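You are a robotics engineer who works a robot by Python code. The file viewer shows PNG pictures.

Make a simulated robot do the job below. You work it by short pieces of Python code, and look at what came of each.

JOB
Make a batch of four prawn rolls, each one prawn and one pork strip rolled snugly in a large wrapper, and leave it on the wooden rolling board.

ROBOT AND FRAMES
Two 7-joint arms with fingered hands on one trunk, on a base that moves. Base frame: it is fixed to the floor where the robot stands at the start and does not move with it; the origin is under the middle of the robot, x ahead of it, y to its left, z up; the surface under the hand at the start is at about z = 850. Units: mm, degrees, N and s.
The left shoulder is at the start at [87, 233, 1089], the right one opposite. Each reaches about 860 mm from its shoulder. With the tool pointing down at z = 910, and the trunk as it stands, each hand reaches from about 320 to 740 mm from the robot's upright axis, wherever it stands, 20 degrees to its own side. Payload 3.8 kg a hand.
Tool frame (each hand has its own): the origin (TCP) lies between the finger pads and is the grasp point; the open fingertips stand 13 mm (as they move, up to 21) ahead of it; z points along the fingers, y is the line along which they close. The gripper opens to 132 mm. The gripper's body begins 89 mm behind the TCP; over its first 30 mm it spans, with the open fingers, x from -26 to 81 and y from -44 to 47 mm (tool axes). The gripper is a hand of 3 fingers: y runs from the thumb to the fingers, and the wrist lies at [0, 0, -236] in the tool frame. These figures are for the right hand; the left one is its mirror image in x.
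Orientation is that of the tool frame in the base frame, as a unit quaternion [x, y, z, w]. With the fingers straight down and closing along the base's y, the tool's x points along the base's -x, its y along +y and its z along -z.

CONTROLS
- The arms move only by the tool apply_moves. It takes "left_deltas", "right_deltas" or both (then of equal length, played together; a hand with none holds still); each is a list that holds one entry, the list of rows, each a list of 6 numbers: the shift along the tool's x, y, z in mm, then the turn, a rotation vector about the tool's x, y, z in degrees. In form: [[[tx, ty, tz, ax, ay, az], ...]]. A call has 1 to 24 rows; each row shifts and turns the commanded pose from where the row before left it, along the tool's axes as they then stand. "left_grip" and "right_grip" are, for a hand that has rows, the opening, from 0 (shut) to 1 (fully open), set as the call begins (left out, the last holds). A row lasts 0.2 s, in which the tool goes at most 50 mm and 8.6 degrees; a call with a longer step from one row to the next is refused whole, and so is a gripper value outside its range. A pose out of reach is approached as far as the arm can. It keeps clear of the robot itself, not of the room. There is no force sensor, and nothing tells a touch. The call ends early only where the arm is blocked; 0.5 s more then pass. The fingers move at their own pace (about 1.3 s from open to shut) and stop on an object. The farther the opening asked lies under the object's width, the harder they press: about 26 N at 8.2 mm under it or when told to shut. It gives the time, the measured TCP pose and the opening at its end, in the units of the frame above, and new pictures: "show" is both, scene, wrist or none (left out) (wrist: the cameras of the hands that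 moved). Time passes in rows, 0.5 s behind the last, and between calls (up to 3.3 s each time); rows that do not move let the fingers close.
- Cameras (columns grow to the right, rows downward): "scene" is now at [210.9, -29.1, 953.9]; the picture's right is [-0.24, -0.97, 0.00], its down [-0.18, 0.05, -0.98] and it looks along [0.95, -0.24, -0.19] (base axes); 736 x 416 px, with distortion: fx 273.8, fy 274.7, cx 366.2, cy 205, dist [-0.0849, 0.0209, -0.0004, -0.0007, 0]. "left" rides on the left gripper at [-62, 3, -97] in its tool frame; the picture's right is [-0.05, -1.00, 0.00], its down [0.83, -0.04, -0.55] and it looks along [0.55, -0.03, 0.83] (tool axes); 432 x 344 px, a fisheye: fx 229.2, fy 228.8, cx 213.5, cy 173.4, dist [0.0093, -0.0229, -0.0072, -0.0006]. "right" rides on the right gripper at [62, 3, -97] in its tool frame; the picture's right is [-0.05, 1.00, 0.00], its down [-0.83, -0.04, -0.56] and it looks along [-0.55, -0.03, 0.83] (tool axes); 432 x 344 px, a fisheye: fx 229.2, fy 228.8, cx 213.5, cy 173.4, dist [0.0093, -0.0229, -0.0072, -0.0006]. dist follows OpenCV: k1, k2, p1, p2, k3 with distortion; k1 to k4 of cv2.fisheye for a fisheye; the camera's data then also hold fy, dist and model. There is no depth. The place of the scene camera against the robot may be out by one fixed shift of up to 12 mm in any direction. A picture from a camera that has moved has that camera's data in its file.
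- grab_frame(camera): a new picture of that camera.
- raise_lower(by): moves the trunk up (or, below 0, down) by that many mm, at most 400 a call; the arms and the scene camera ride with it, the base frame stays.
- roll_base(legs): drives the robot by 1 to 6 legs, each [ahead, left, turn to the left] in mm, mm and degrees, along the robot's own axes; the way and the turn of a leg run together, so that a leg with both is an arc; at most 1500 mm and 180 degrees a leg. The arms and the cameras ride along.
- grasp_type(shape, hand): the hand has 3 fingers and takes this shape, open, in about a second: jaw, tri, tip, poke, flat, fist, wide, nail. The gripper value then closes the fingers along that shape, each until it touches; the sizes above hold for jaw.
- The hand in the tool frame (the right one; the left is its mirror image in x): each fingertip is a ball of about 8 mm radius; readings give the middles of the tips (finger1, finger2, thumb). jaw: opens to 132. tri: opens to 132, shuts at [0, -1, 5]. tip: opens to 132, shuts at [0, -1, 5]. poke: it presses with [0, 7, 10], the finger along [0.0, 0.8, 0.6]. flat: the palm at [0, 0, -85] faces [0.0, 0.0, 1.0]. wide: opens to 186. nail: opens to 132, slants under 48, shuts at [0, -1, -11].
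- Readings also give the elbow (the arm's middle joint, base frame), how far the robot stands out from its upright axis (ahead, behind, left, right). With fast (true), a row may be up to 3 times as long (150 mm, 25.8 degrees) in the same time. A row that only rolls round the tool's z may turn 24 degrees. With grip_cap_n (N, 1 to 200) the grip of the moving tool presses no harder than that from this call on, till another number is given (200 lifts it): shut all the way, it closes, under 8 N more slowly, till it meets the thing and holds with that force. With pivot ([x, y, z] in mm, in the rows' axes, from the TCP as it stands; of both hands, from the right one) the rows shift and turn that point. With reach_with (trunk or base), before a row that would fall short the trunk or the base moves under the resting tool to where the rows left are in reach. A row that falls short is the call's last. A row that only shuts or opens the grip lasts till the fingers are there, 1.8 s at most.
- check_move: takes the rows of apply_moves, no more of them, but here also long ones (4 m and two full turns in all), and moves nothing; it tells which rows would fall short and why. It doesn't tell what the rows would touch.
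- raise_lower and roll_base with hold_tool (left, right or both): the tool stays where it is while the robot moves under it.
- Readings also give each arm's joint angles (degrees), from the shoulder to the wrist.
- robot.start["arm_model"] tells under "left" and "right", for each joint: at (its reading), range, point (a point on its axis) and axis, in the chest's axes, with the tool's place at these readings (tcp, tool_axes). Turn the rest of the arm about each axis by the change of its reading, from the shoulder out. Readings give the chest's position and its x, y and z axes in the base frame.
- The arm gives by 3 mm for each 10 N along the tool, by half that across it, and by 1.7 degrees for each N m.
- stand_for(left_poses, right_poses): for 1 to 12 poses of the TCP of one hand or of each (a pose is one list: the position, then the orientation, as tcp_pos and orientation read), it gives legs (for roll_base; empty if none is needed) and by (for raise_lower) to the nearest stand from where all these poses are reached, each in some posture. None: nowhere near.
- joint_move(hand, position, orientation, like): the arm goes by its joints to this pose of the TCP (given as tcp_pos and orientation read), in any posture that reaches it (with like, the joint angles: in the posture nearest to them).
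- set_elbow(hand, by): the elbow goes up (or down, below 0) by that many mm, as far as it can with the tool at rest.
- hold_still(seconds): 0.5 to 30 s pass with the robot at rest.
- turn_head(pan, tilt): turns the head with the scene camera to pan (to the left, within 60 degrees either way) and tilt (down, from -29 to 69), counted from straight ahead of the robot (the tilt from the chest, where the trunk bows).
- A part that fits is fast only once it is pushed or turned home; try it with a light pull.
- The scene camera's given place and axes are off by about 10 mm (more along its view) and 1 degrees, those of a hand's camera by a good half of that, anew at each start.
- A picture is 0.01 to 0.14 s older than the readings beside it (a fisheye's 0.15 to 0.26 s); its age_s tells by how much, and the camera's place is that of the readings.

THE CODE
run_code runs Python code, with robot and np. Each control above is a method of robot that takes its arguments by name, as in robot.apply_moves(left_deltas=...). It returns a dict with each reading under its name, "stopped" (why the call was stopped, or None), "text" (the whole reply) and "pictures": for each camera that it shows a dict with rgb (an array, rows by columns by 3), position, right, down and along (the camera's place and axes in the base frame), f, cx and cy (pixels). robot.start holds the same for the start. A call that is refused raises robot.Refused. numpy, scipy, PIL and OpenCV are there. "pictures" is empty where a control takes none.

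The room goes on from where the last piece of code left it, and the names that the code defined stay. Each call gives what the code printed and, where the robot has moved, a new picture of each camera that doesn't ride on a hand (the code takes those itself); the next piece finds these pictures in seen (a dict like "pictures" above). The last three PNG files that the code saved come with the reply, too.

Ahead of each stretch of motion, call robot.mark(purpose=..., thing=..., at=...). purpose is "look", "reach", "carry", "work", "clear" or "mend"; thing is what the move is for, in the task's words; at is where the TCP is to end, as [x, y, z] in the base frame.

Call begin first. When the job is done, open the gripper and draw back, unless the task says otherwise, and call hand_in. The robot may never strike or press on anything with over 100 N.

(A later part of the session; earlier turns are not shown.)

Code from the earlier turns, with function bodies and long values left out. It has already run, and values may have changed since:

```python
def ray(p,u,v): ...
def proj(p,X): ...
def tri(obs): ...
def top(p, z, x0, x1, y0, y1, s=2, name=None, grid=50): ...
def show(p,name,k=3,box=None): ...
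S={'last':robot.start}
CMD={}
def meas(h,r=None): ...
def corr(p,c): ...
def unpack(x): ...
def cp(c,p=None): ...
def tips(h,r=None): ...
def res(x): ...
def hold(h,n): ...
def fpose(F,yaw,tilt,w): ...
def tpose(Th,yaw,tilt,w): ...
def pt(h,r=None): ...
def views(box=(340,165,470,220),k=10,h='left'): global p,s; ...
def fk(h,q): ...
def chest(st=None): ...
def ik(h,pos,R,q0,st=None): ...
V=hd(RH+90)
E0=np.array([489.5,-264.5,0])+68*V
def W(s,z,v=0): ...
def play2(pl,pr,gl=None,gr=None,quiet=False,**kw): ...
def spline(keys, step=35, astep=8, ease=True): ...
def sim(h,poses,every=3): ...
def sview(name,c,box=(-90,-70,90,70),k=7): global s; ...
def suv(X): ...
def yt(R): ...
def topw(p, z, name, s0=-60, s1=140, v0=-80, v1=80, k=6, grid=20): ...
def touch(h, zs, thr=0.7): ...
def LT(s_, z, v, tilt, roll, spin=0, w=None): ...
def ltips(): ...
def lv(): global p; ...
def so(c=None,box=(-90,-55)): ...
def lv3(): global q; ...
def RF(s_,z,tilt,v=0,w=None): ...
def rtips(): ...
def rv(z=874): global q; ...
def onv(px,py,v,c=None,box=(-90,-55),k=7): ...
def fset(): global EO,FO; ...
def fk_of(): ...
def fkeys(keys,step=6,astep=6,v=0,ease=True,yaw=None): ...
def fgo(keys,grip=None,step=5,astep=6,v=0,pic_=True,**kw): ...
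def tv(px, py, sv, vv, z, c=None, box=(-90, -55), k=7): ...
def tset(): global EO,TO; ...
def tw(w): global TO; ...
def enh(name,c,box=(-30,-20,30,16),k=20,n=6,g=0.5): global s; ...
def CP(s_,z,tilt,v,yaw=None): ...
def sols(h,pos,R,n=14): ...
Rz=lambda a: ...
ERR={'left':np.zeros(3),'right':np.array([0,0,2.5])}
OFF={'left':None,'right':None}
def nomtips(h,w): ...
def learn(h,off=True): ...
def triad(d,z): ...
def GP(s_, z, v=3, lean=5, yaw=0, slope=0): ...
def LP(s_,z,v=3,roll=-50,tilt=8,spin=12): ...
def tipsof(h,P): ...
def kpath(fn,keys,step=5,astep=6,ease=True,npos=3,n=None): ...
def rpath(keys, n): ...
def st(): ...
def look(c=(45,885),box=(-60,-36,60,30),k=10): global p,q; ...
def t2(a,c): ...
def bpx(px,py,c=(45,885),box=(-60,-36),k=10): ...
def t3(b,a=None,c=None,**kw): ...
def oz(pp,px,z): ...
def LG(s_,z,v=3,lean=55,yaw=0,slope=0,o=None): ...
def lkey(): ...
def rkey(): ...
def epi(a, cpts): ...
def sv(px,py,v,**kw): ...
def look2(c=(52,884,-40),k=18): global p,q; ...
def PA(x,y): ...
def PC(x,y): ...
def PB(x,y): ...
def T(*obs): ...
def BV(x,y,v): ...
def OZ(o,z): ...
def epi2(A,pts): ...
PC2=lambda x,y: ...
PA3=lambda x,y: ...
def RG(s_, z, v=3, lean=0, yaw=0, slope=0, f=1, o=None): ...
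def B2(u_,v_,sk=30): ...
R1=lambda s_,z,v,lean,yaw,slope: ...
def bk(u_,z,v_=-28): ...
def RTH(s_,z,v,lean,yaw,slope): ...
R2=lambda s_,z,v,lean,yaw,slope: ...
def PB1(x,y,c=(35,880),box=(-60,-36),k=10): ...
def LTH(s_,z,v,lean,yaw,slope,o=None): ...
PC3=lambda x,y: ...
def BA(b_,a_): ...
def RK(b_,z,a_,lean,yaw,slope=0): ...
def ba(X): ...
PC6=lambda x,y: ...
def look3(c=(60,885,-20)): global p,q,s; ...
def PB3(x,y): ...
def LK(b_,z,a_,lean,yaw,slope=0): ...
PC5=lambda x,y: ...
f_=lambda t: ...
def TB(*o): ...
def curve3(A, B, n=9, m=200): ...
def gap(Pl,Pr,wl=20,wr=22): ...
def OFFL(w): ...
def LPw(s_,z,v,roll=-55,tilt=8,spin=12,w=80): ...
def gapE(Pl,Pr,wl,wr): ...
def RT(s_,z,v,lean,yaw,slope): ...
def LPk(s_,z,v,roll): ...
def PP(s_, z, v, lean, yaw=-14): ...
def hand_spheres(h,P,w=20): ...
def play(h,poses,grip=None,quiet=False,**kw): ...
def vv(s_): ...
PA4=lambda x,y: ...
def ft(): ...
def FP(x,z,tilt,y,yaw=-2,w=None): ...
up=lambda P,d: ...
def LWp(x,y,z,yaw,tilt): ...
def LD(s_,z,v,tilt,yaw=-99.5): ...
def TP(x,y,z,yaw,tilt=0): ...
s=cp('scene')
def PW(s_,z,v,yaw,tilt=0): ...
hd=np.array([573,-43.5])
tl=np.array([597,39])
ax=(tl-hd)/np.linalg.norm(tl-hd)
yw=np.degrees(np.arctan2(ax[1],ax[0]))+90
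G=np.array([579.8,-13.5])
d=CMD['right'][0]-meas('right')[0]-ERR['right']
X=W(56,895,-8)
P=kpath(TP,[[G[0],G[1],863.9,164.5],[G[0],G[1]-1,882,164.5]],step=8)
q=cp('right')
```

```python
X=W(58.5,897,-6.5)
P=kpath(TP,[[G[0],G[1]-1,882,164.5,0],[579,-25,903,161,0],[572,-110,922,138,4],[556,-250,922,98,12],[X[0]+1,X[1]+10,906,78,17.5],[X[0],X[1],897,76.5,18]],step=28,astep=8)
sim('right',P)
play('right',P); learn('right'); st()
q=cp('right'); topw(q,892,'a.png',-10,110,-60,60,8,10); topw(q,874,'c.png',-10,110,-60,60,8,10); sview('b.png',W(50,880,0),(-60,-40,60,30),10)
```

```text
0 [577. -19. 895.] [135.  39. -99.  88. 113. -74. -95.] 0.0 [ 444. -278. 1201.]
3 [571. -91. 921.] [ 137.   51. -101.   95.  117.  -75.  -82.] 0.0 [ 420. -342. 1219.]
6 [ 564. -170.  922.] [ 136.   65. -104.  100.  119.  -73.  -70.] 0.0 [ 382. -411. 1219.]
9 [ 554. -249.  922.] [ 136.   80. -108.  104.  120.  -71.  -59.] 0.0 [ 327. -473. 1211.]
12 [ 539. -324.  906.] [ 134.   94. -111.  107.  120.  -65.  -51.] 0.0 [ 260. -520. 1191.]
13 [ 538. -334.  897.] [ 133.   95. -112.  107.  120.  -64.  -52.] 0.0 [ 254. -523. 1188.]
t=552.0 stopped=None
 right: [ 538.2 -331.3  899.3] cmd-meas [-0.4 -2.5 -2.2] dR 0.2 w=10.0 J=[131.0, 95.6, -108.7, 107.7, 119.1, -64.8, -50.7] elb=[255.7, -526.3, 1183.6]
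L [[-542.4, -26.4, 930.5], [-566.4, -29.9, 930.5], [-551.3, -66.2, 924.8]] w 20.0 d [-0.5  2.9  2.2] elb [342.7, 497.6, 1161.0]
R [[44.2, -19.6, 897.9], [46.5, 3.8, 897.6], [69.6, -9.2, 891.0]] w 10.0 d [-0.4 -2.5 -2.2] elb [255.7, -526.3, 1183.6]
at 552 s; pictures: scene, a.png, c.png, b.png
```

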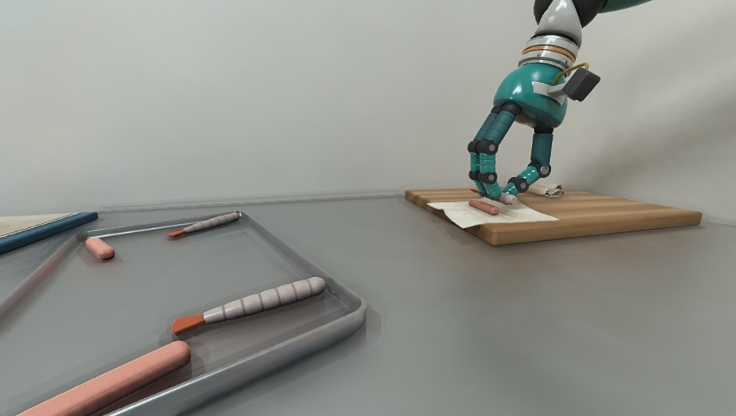

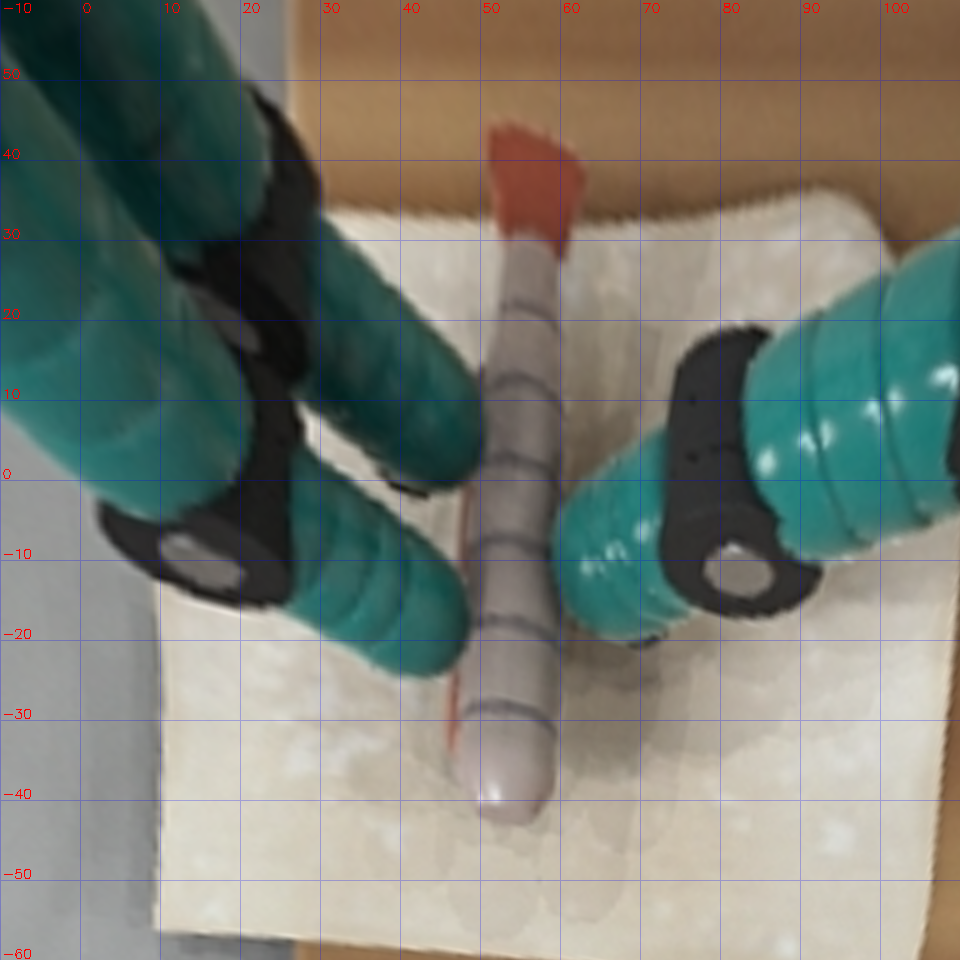

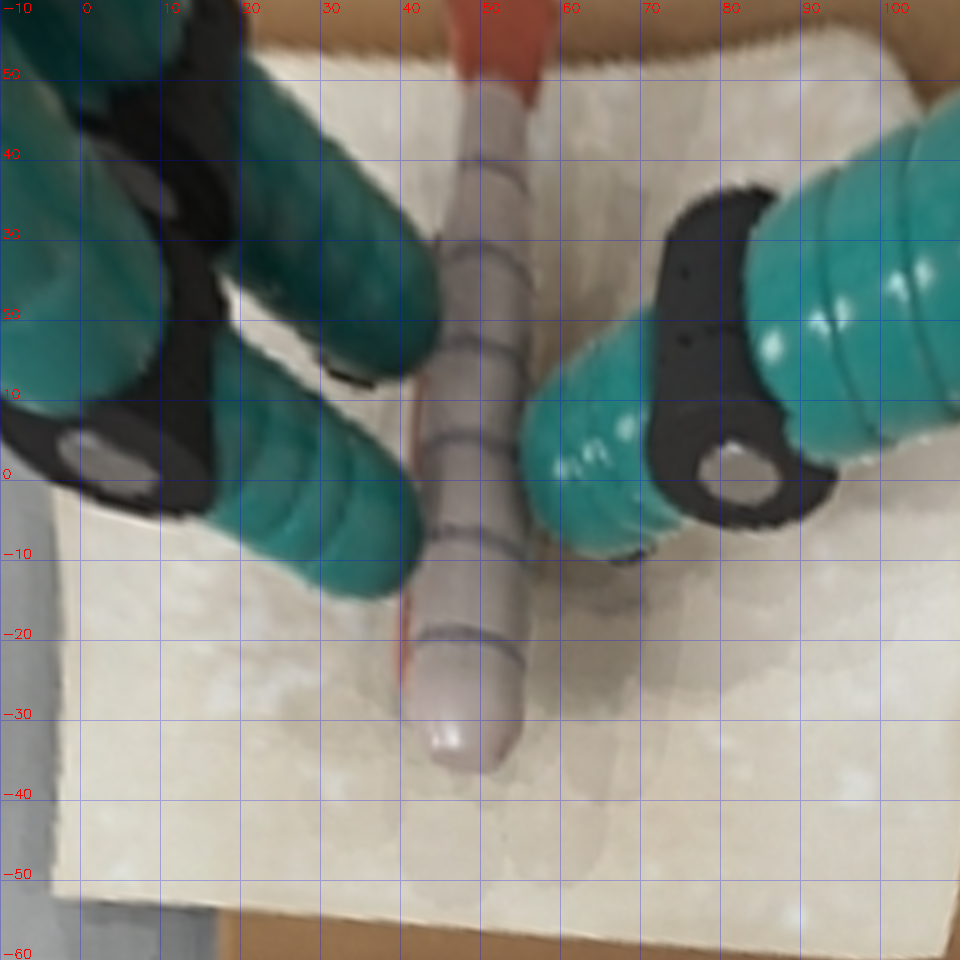

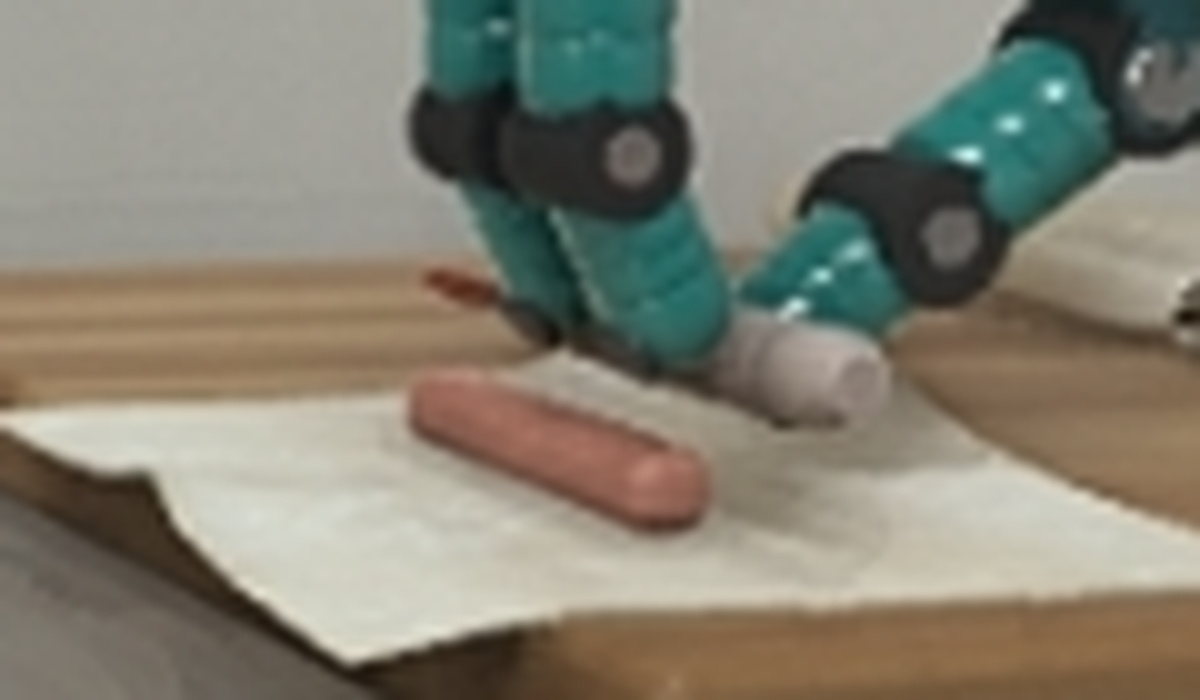

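```python
def onv(p,u,v_,vv):
    d=ray(p,u,v_); o=np.array(p['position']); t=(vv-(o-E0)@V)/(d@V); return suv(o+d*t).round(1)
def SP(c,box,k,x,y):
    uv=proj(s,c)[0].astype(int); return (s,uv[0]+box[0]+x/k-0.5,uv[1]+box[1]+y/k-0.5)
f=lambda x,y: SP(W(50,880,0),(-60,-40),10,x,y)
print('pork near',onv(*f(668,492),-27),'prawn head',onv(*f(862,380),-43),'pork far',onv(*f(440,400),33),'tail',onv(*f(440,282),43))
print('f1',onv(*f(672,315),-19.6),'board corner',onv(*f(565,625),-55))
print(suv(q['position']))
```

```text
pork near [ 39.  -27.  876.3] prawn head [ 51.1 -43.  892.3] pork far [ 46.1  33.  875.3] tail [ 51.1  43.  890.1]
f1 [ 42.8 -19.6 896.1] board corner [  6.6 -55.  870. ]
[ 81.9 -80.4 994.9]
at 552 s; pictures: none, as the robot has not moved
```

```python
play('right',kpath(PW,[[57.3,894.5,-8.5,76.5,18],[59.8,888.5,-7,76.3,20],[60.3,884.5,-6.3,76.3,21]],step=4),quiet=True); st()
sview('a.png',W(50,880,0),(-60,-40,60,30),10)
robot.mark(purpose="clear",thing="prawn",at=W(58,905,-6).tolist())
play('right',[CMD['right']],grip=17/132,grip_cap_n=200,quiet=True); st()
q=cp('right'); topw(q,875,'c.png',-10,110,-60,60,8,10); sview('b.png',W(50,880,0),(-60,-40,60,30),10)
```

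```text
L [[-542.3, -26.7, 930.6], [-566.3, -30.2, 930.6], [-551.1, -66.5, 924.9]] w 20.0 d [-0.2  3.   2.1] elb [342.7, 497.6, 1161.0]
R [[48.6, -16.3, 890.2], [50.4, 8.1, 889.4], [72.9, -5.0, 881.5]] w 10.2 d [-2.  -2.  -3.7] elb [251.5, -528.2, 1180.3]
L [[-542.4, -26.6, 930.5], [-566.4, -30.1, 930.5], [-551.2, -66.4, 924.8]] w 20.0 d [-0.3  2.9  2.2] elb [342.7, 497.6, 1161.0]
R [[44.9, -15.7, 889.1], [46.2, 8.3, 889.7], [73.7, -6.5, 880.1]] w 16.9 d [-1.7 -2.6 -0.9] elb [250.1, -531.1, 1177.6]
at 554 s; pictures: scene, a.png, c.png, b.png
```

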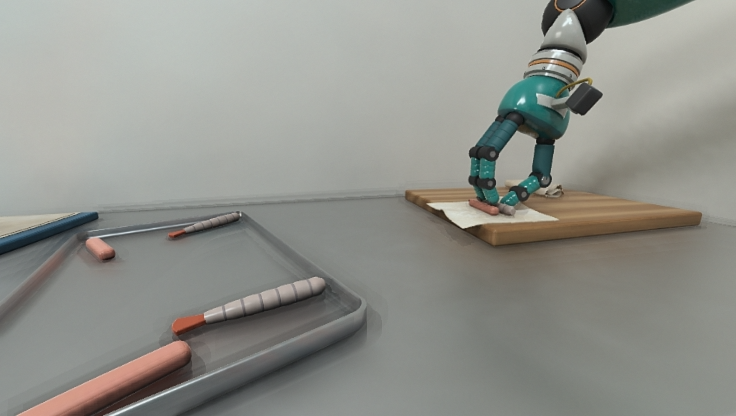

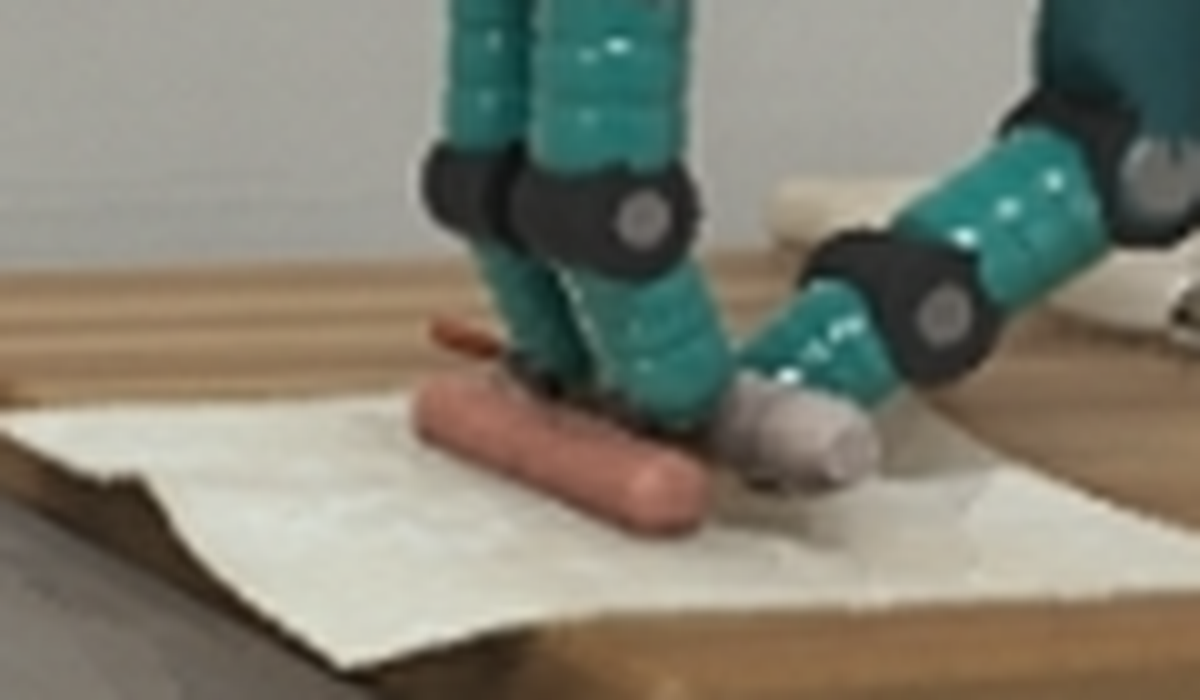

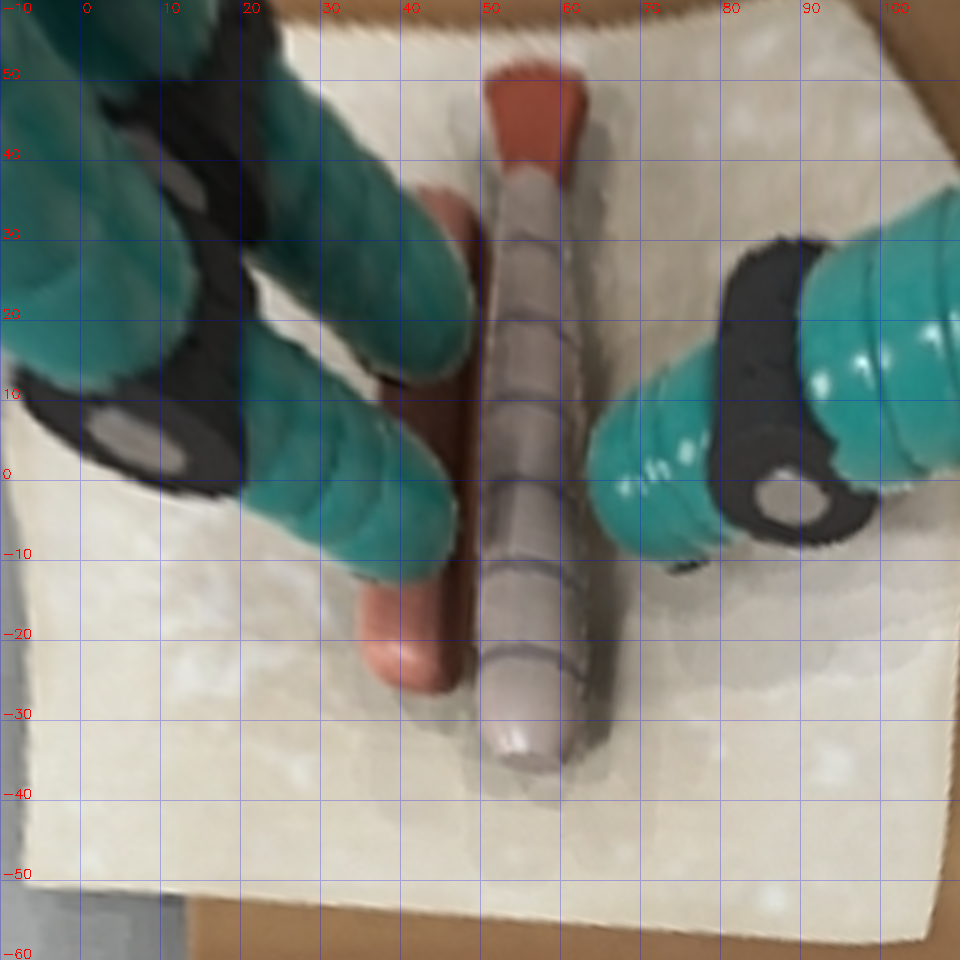

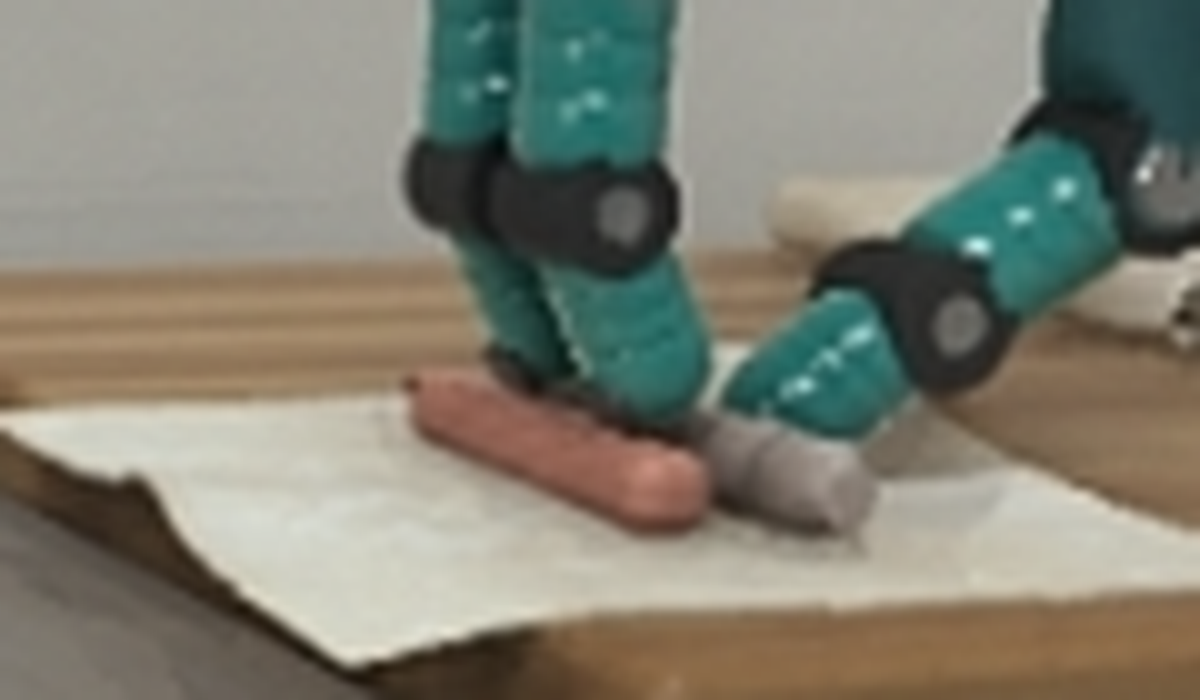

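```python
ERR['right']=np.array([-1.2,-1.5,-3.0]); OFF['right']=np.array(S['last']['right_fingertips'],float)
robot.mark(purpose="reach",thing="wrapper flap",at=W(-3,880,5).tolist())
k0=[60.3,884.5,-6.3,21,-4.2]
P=kpath(PP,[k0,[59,897,-6,19,-4.2],[40,910,-2,6,-4],[0,908,3,-18,-3.5],[-17,892,5,-30,-3.5]],step=14,astep=7)
sim('right',P)
play('right',P); learn('right'); st()
q=cp('right'); topw(q,869,'c.png',-50,90,-60,70,7,10); sview('b.png',W(10,875,0),(-50,-35,50,30),12); show(q,'a.png',4,(90,40,330,260))
```

```text
0 [ 539. -336.  892.] [ 129.   97. -109.  106.  121.  -63.  -54.] 0.0 [ 250. -527. 1180.]
3 [ 548. -313.  912.] [ 136.   85. -109.  107.  111.  -74.  -38.] 0.0 [ 301. -493. 1205.]
6 [ 557. -281.  910.] [ 139.   68. -112.  103.  106.  -84.  -25.] 0.0 [ 369. -423. 1225.]
9 [ 564. -259.  893.] [ 138.   53. -115.   96.  105.  -92.  -19.] 0.0 [ 415. -353. 1219.]
t=556.8 stopped=None
 right: [ 564.7 -258.   893.8] cmd-meas [-1.  -0.7 -1.2] dR 0.3 w=16.7 J=[140.5, 52.2, -117.6, 96.5, 106.4, -90.3, -19.2] elb=[412.2, -350.4, 1223.8]
L [[-542.2, -26.4, 930.6], [-566.2, -30.0, 930.6], [-551.0, -66.3, 924.9]] w 20.0 d [-0.4  3.1  2.1] elb [342.4, 496.3, 1158.8]
R [[-31.0, -5.2, 881.4], [-29.9, 17.7, 881.7], [-2.4, 3.1, 899.0]] w 16.7 d [-1.  -0.7 -1.2] elb [412.2, -350.4, 1223.8]
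at 557 s; pictures: scene, c.png, b.png, a.png
```

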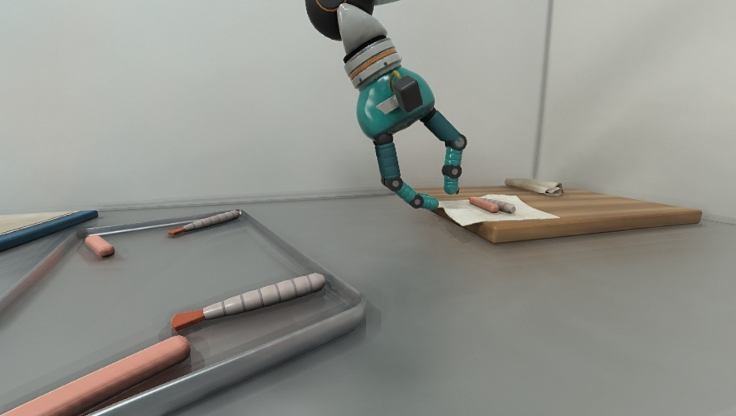

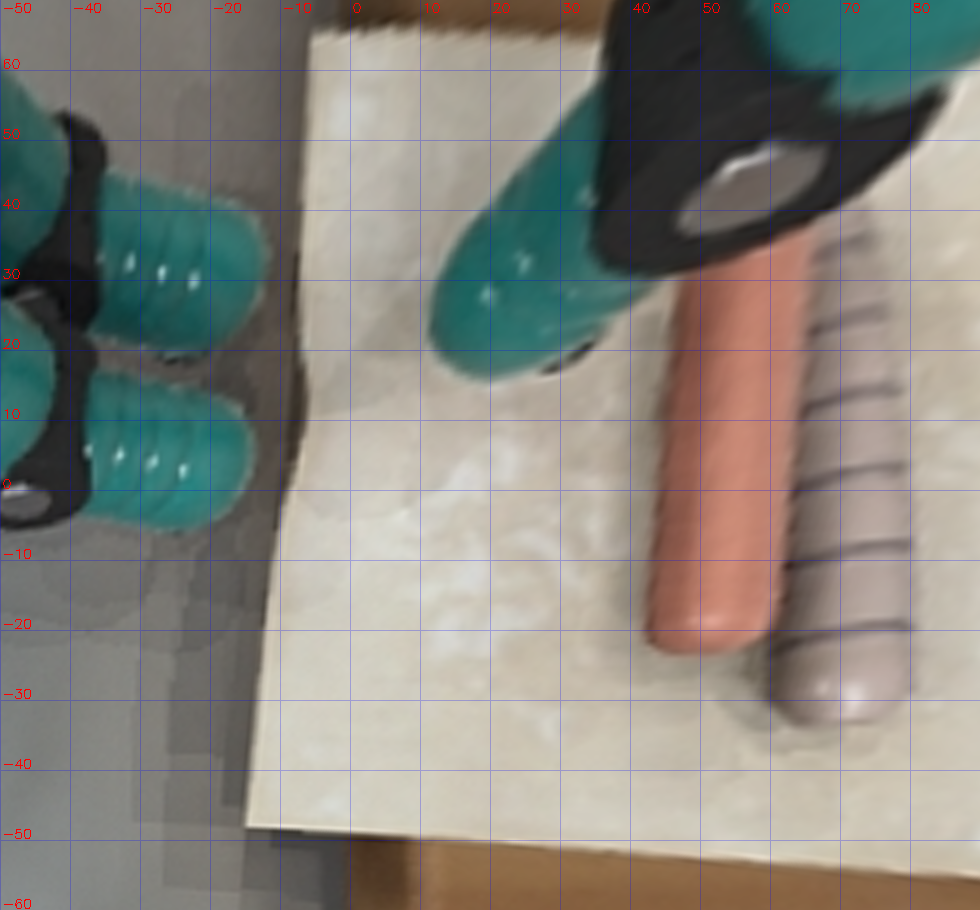

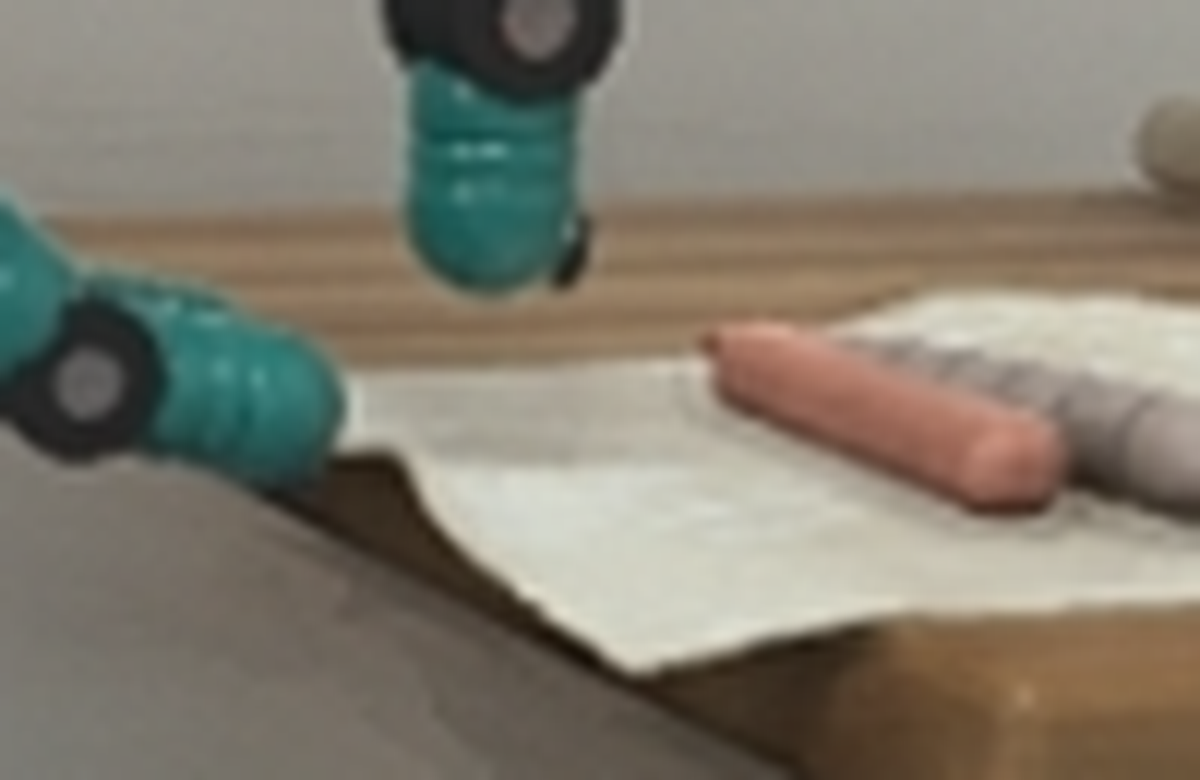

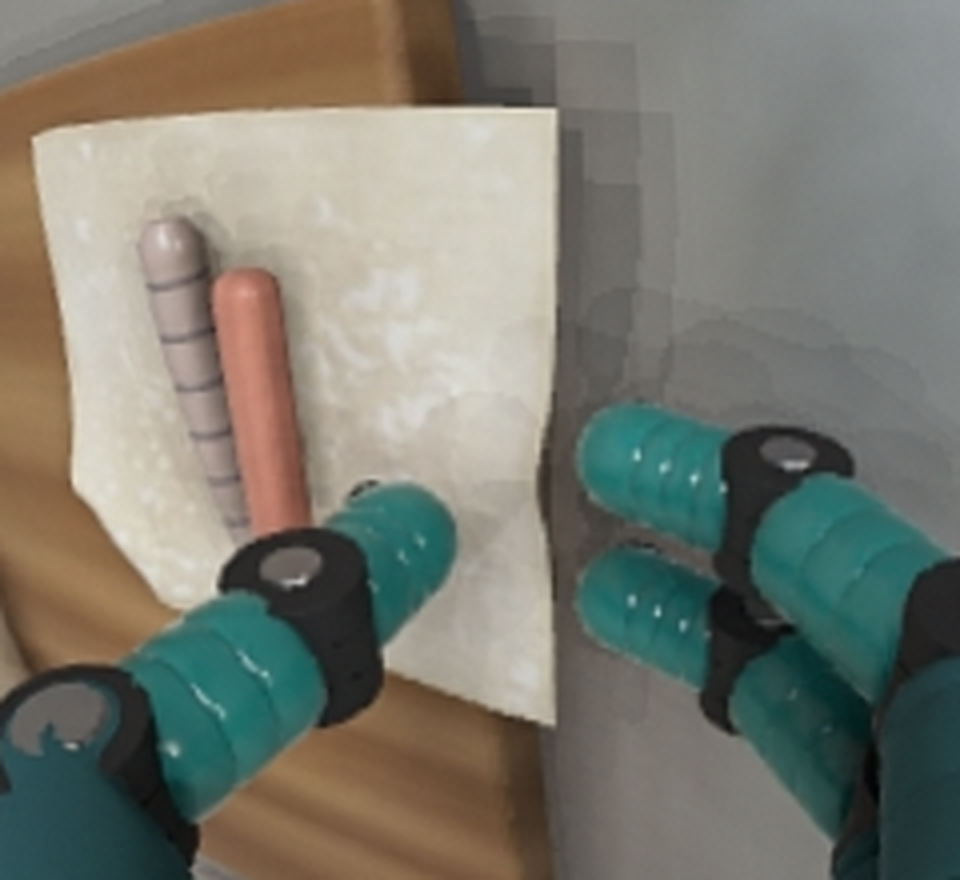

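```python
f=lambda x,y: SP(W(10,875,0),(-50,-35),12,x,y)
g=lambda x,y: (q,90+x/4-0.5,40+y/4-0.5)
print('ridge',T(f(398,457),g(538,485)),'corner',T(f(637,672),g(556,108)))
ec=[(556,108),(556,250),(554,380),(548,430),(538,485),(543,520),(550,570),(553,650),(555,722)]
sc=[(637,672),(560,625),(480,570),(440,528),(415,485),(398,457),(345,457)]
for x,y in sc:
    best=None
    for i in range(len(ec)-1):
        for t in np.linspace(0,1,30):
            a=np.array(ec[i])*(1-t)+np.array(ec[i+1])*t
            X,r=tri([f(x,y),g(*a)])
            if best is None or max(r)<best[0]: best=(max(r),suv(X).round(1))
    print((x,y),best)
```

```text
ridge (array([ -8.6,   9.5, 871.9]), np.float64(0.5)) corner (array([-13.4, -47.6, 865.1]), np.float64(0.5))
(637, 672) (0.03348884929470805, array([-11.8, -44.1, 863.8]))
(560, 625) (0.02678493435012184, array([-10.1, -27.1, 863.5]))
(480, 570) (0.04079888820225863, array([ -8.2,  -7.6, 863.8]))
(440, 528) (0.004971013992200329, array([ -6.7,   4. , 865.3]))
(415, 485) (0.009067805169613335, array([ -5.8,  11.8, 868.1]))
(398, 457) (0.004272163732769838, array([ -7.8,  12.2, 871.1]))
(345, 457) (0.036028713958557106, array([ -6.5,  27.1, 867.8]))
at 557 s; pictures: none, as the robot has not moved
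```

```python
P=kpath(PP,[[-16.5,890,5,-30,-3.5],[-12,878,8,-31.5,-3.5],[-7,872,10,-32,-3.5],[0.5,870.9,10,-32,-3.5]],step=5,astep=7)
play('right',P,grip=21/132,quiet=True); st()
q=cp('right'); sview('b.png',W(10,875,0),(-50,-35,50,30),12); show(q,'a.png',6,(130,90,290,240))
```

```text
L [[-542.2, -26.4, 930.3], [-566.2, -29.9, 930.3], [-551.1, -66.2, 924.6]] w 20.0 d [-0.5  3.1  2.4] elb [343.5, 497.0, 1159.6]
R [[-17.2, -1.0, 860.0], [-16.5, 23.2, 859.8], [15.1, 9.2, 880.2]] w 21.0 d [-1.2 -2.1 -0.3] elb [422.8, -346.6, 1215.6]
at 559 s; pictures: scene, b.png, a.png
```

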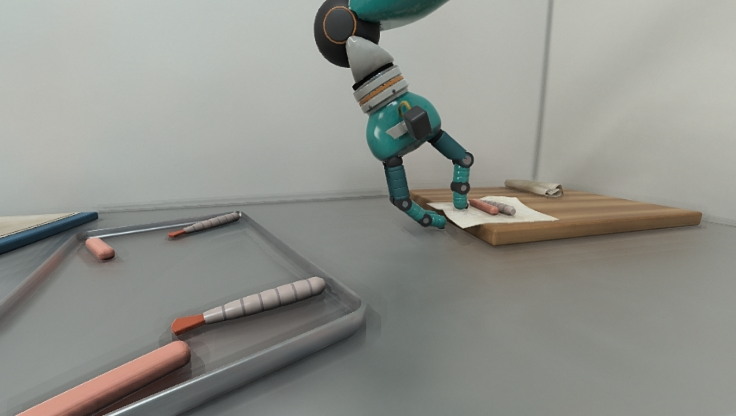

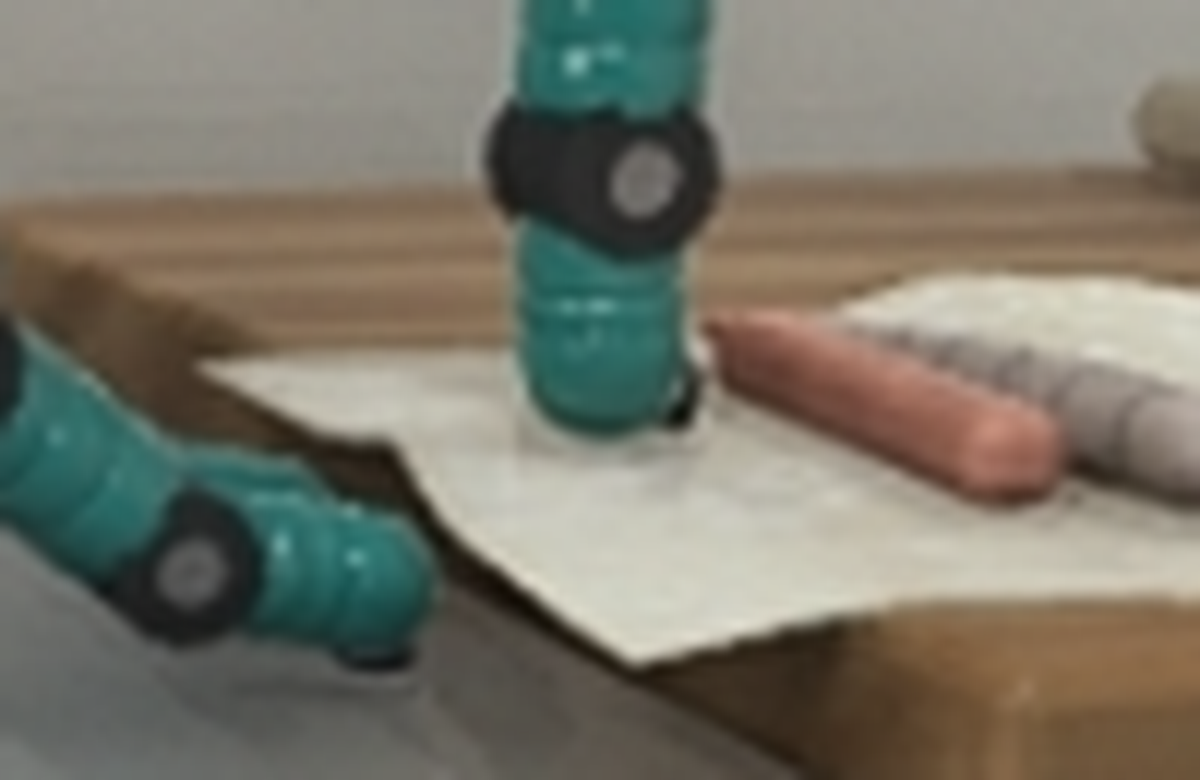

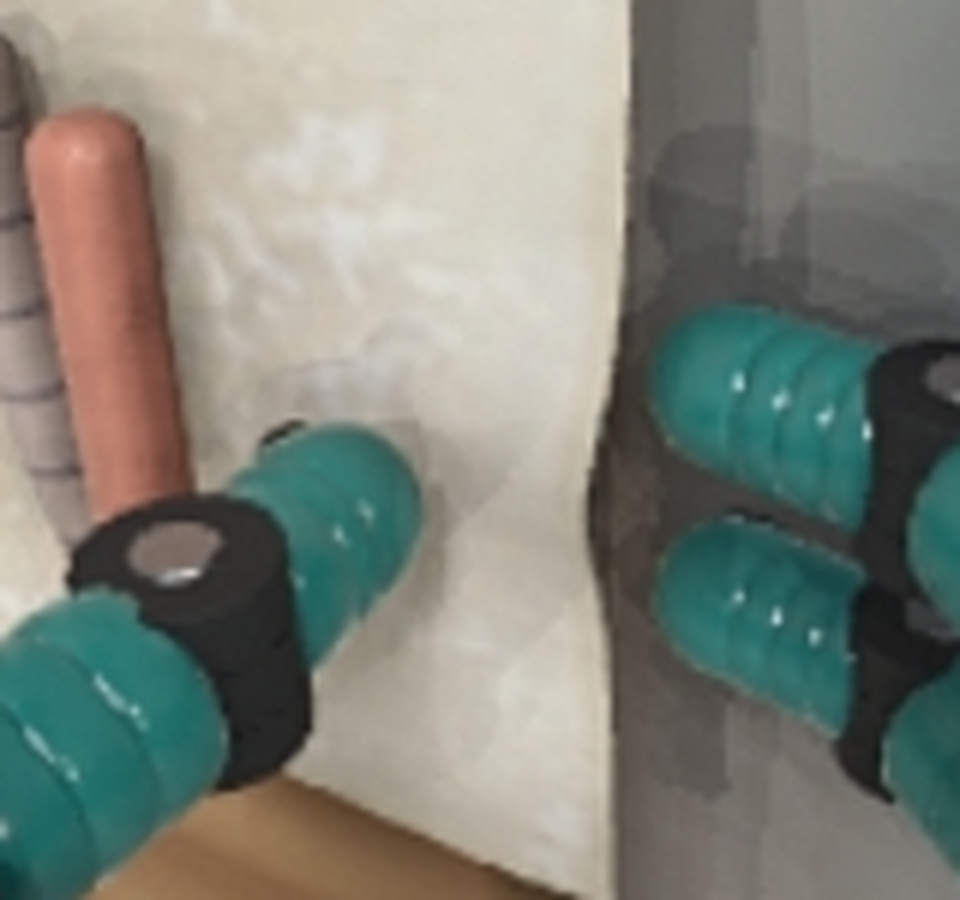

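```python
learn('right'); k=[-0.9,870.0,10.2,-32,-3.5]
print(tipsof('right',PP(*k)))
robot.mark(purpose="work",thing="wrapper flap",at=W(5,880,10).tolist())
P=kpath(PP,[k,[6.5,870.3,10,-32,-3.5],[7.5,873,10,-31.5,-3.5],[5.5,877.5,10,-30,-3.5]],step=4,astep=7)
play('right',P,quiet=True); st(); sview('c.png',W(10,875,0),(-50,-35,50,30),12)
play('right',[CMD['right']]*4,grip=0,grip_cap_n=5,quiet=True); st()
q=cp('right'); sview('b.png',W(10,875,0),(-50,-35,50,30),12); show(q,'a.png',4,(90,40,330,260))
```

```text
[[-17.1, -0.7, 859.9], [-16.5, 23.5, 859.8], [15.1, 9.4, 880.2]]
L [[-542.4, -26.4, 930.5], [-566.4, -29.9, 930.5], [-551.3, -66.2, 924.8]] w 20.0 d [-0.5  2.9  2.2] elb [343.5, 497.0, 1159.6]
R [[-10.2, -1.0, 869.0], [-9.5, 23.2, 869.0], [22.7, 8.9, 888.2]] w 21.0 d [-0.9 -1.3 -1.5] elb [412.4, -364.9, 1221.1]
L [[-542.5, -26.5, 930.4], [-566.5, -30.0, 930.4], [-551.3, -66.3, 924.7]] w 20.0 d [-0.4  2.8  2.3] elb [343.5, 497.0, 1159.6]
R [[2.4, -0.7, 874.1], [2.2, 22.0, 874.5], [11.0, 9.5, 880.2]] w 0.1 d [-1.1 -1.2 -2.2] elb [412.4, -364.9, 1221.1]
at 562 s; pictures: scene, c.png, b.png, a.png
```

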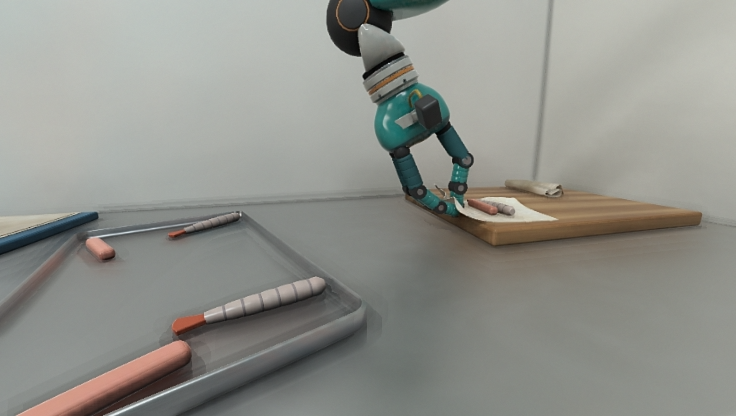

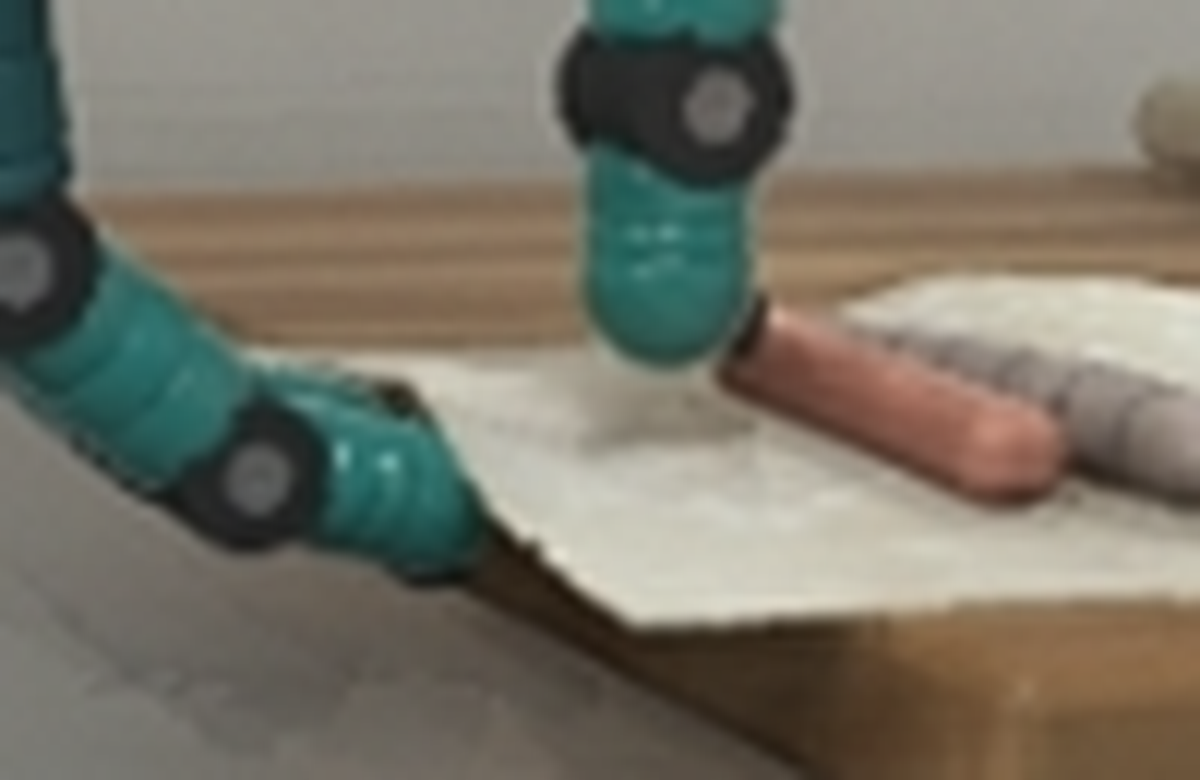

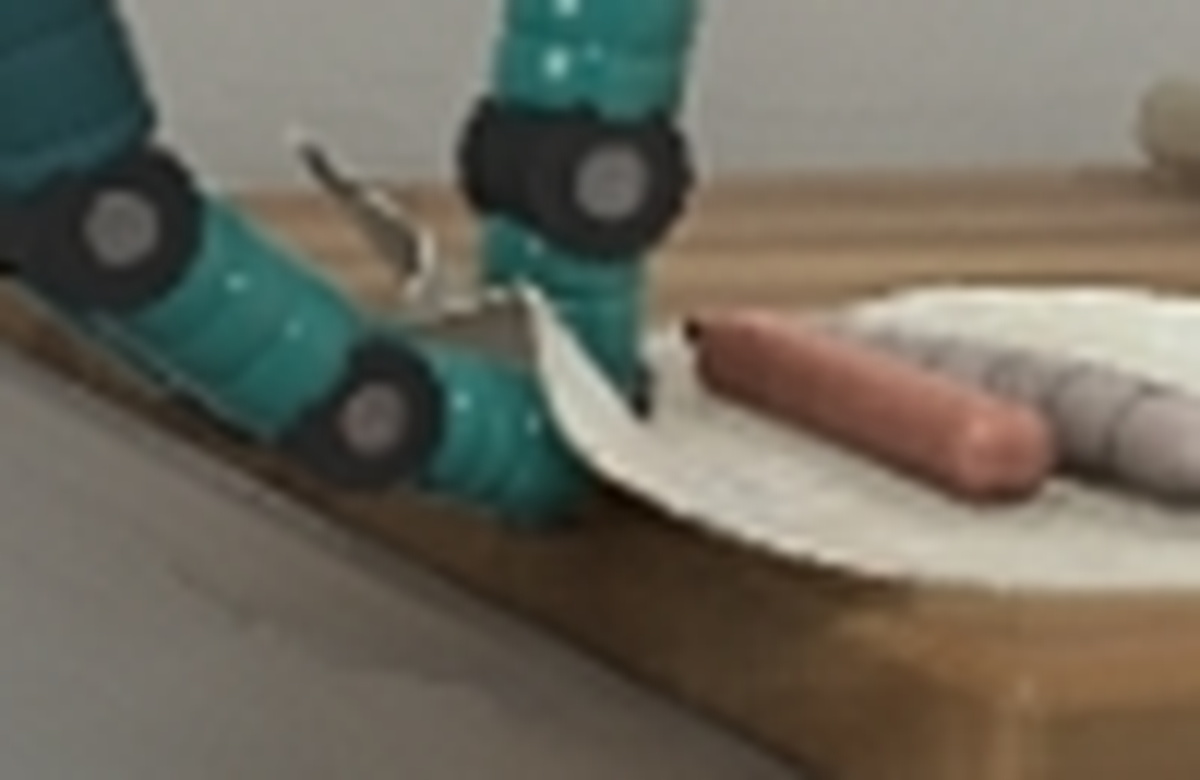

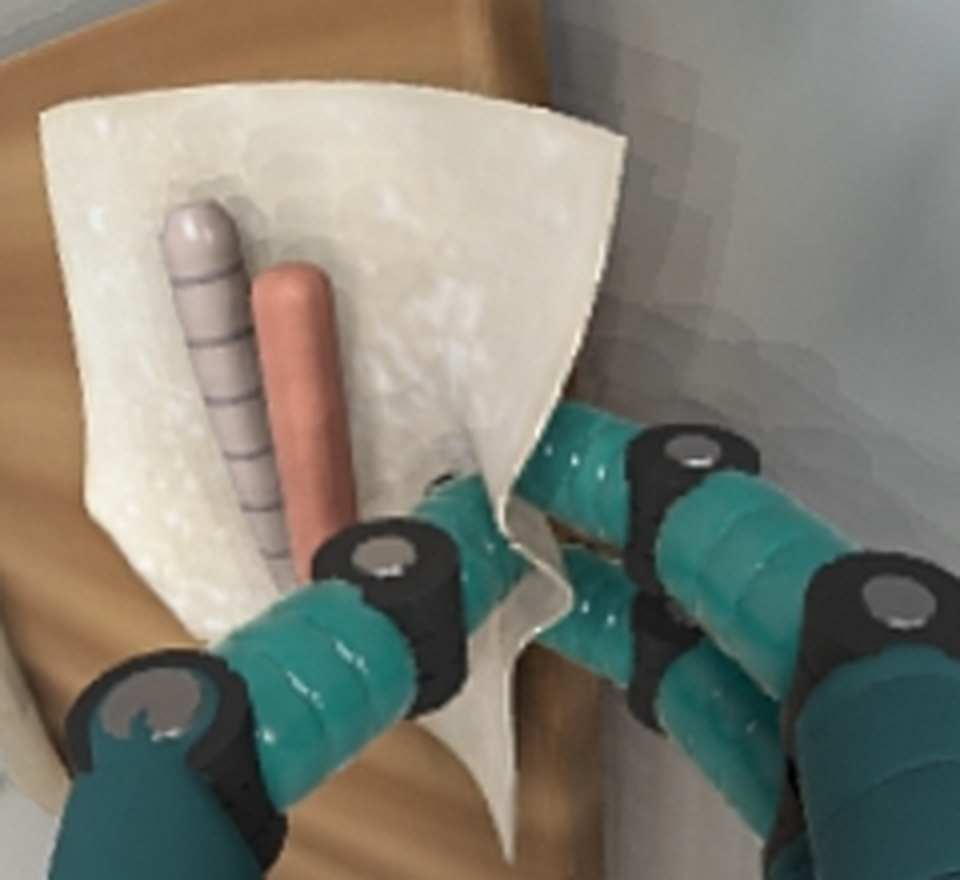

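```python
learn('right')
robot.mark(purpose="work",thing="wrapper flap",at=W(57,897,10).tolist())
P=kpath(PP,[[6.3,878,10,-30,-3.5],[9,887.5,10,-27,-3.5],[16,895,9.5,-19,-3.5],[27,900.5,9,-8,-3.5],[38,901.5,8.3,3,-3.5]],step=5,astep=5)
play('right',P,quiet=True); st()
q=cp('right'); sview('b.png',W(35,880,0),(-50,-35,50,30),12); show(q,'a.png',4,(90,40,330,260))
```

```text
L [[-542.5, -26.4, 930.5], [-566.5, -29.9, 930.5], [-551.4, -66.2, 924.8]] w 20.0 d [-0.5  2.8  2.2] elb [344.1, 495.2, 1159.1]
R [[31.9, -1.1, 899.0], [32.1, 21.6, 900.2], [42.5, 9.0, 899.7]] w 0.1 d [-2.2 -0.8 -2.2] elb [313.6, -485.1, 1208.9]
at 565 s; pictures: scene, b.png, a.png
```

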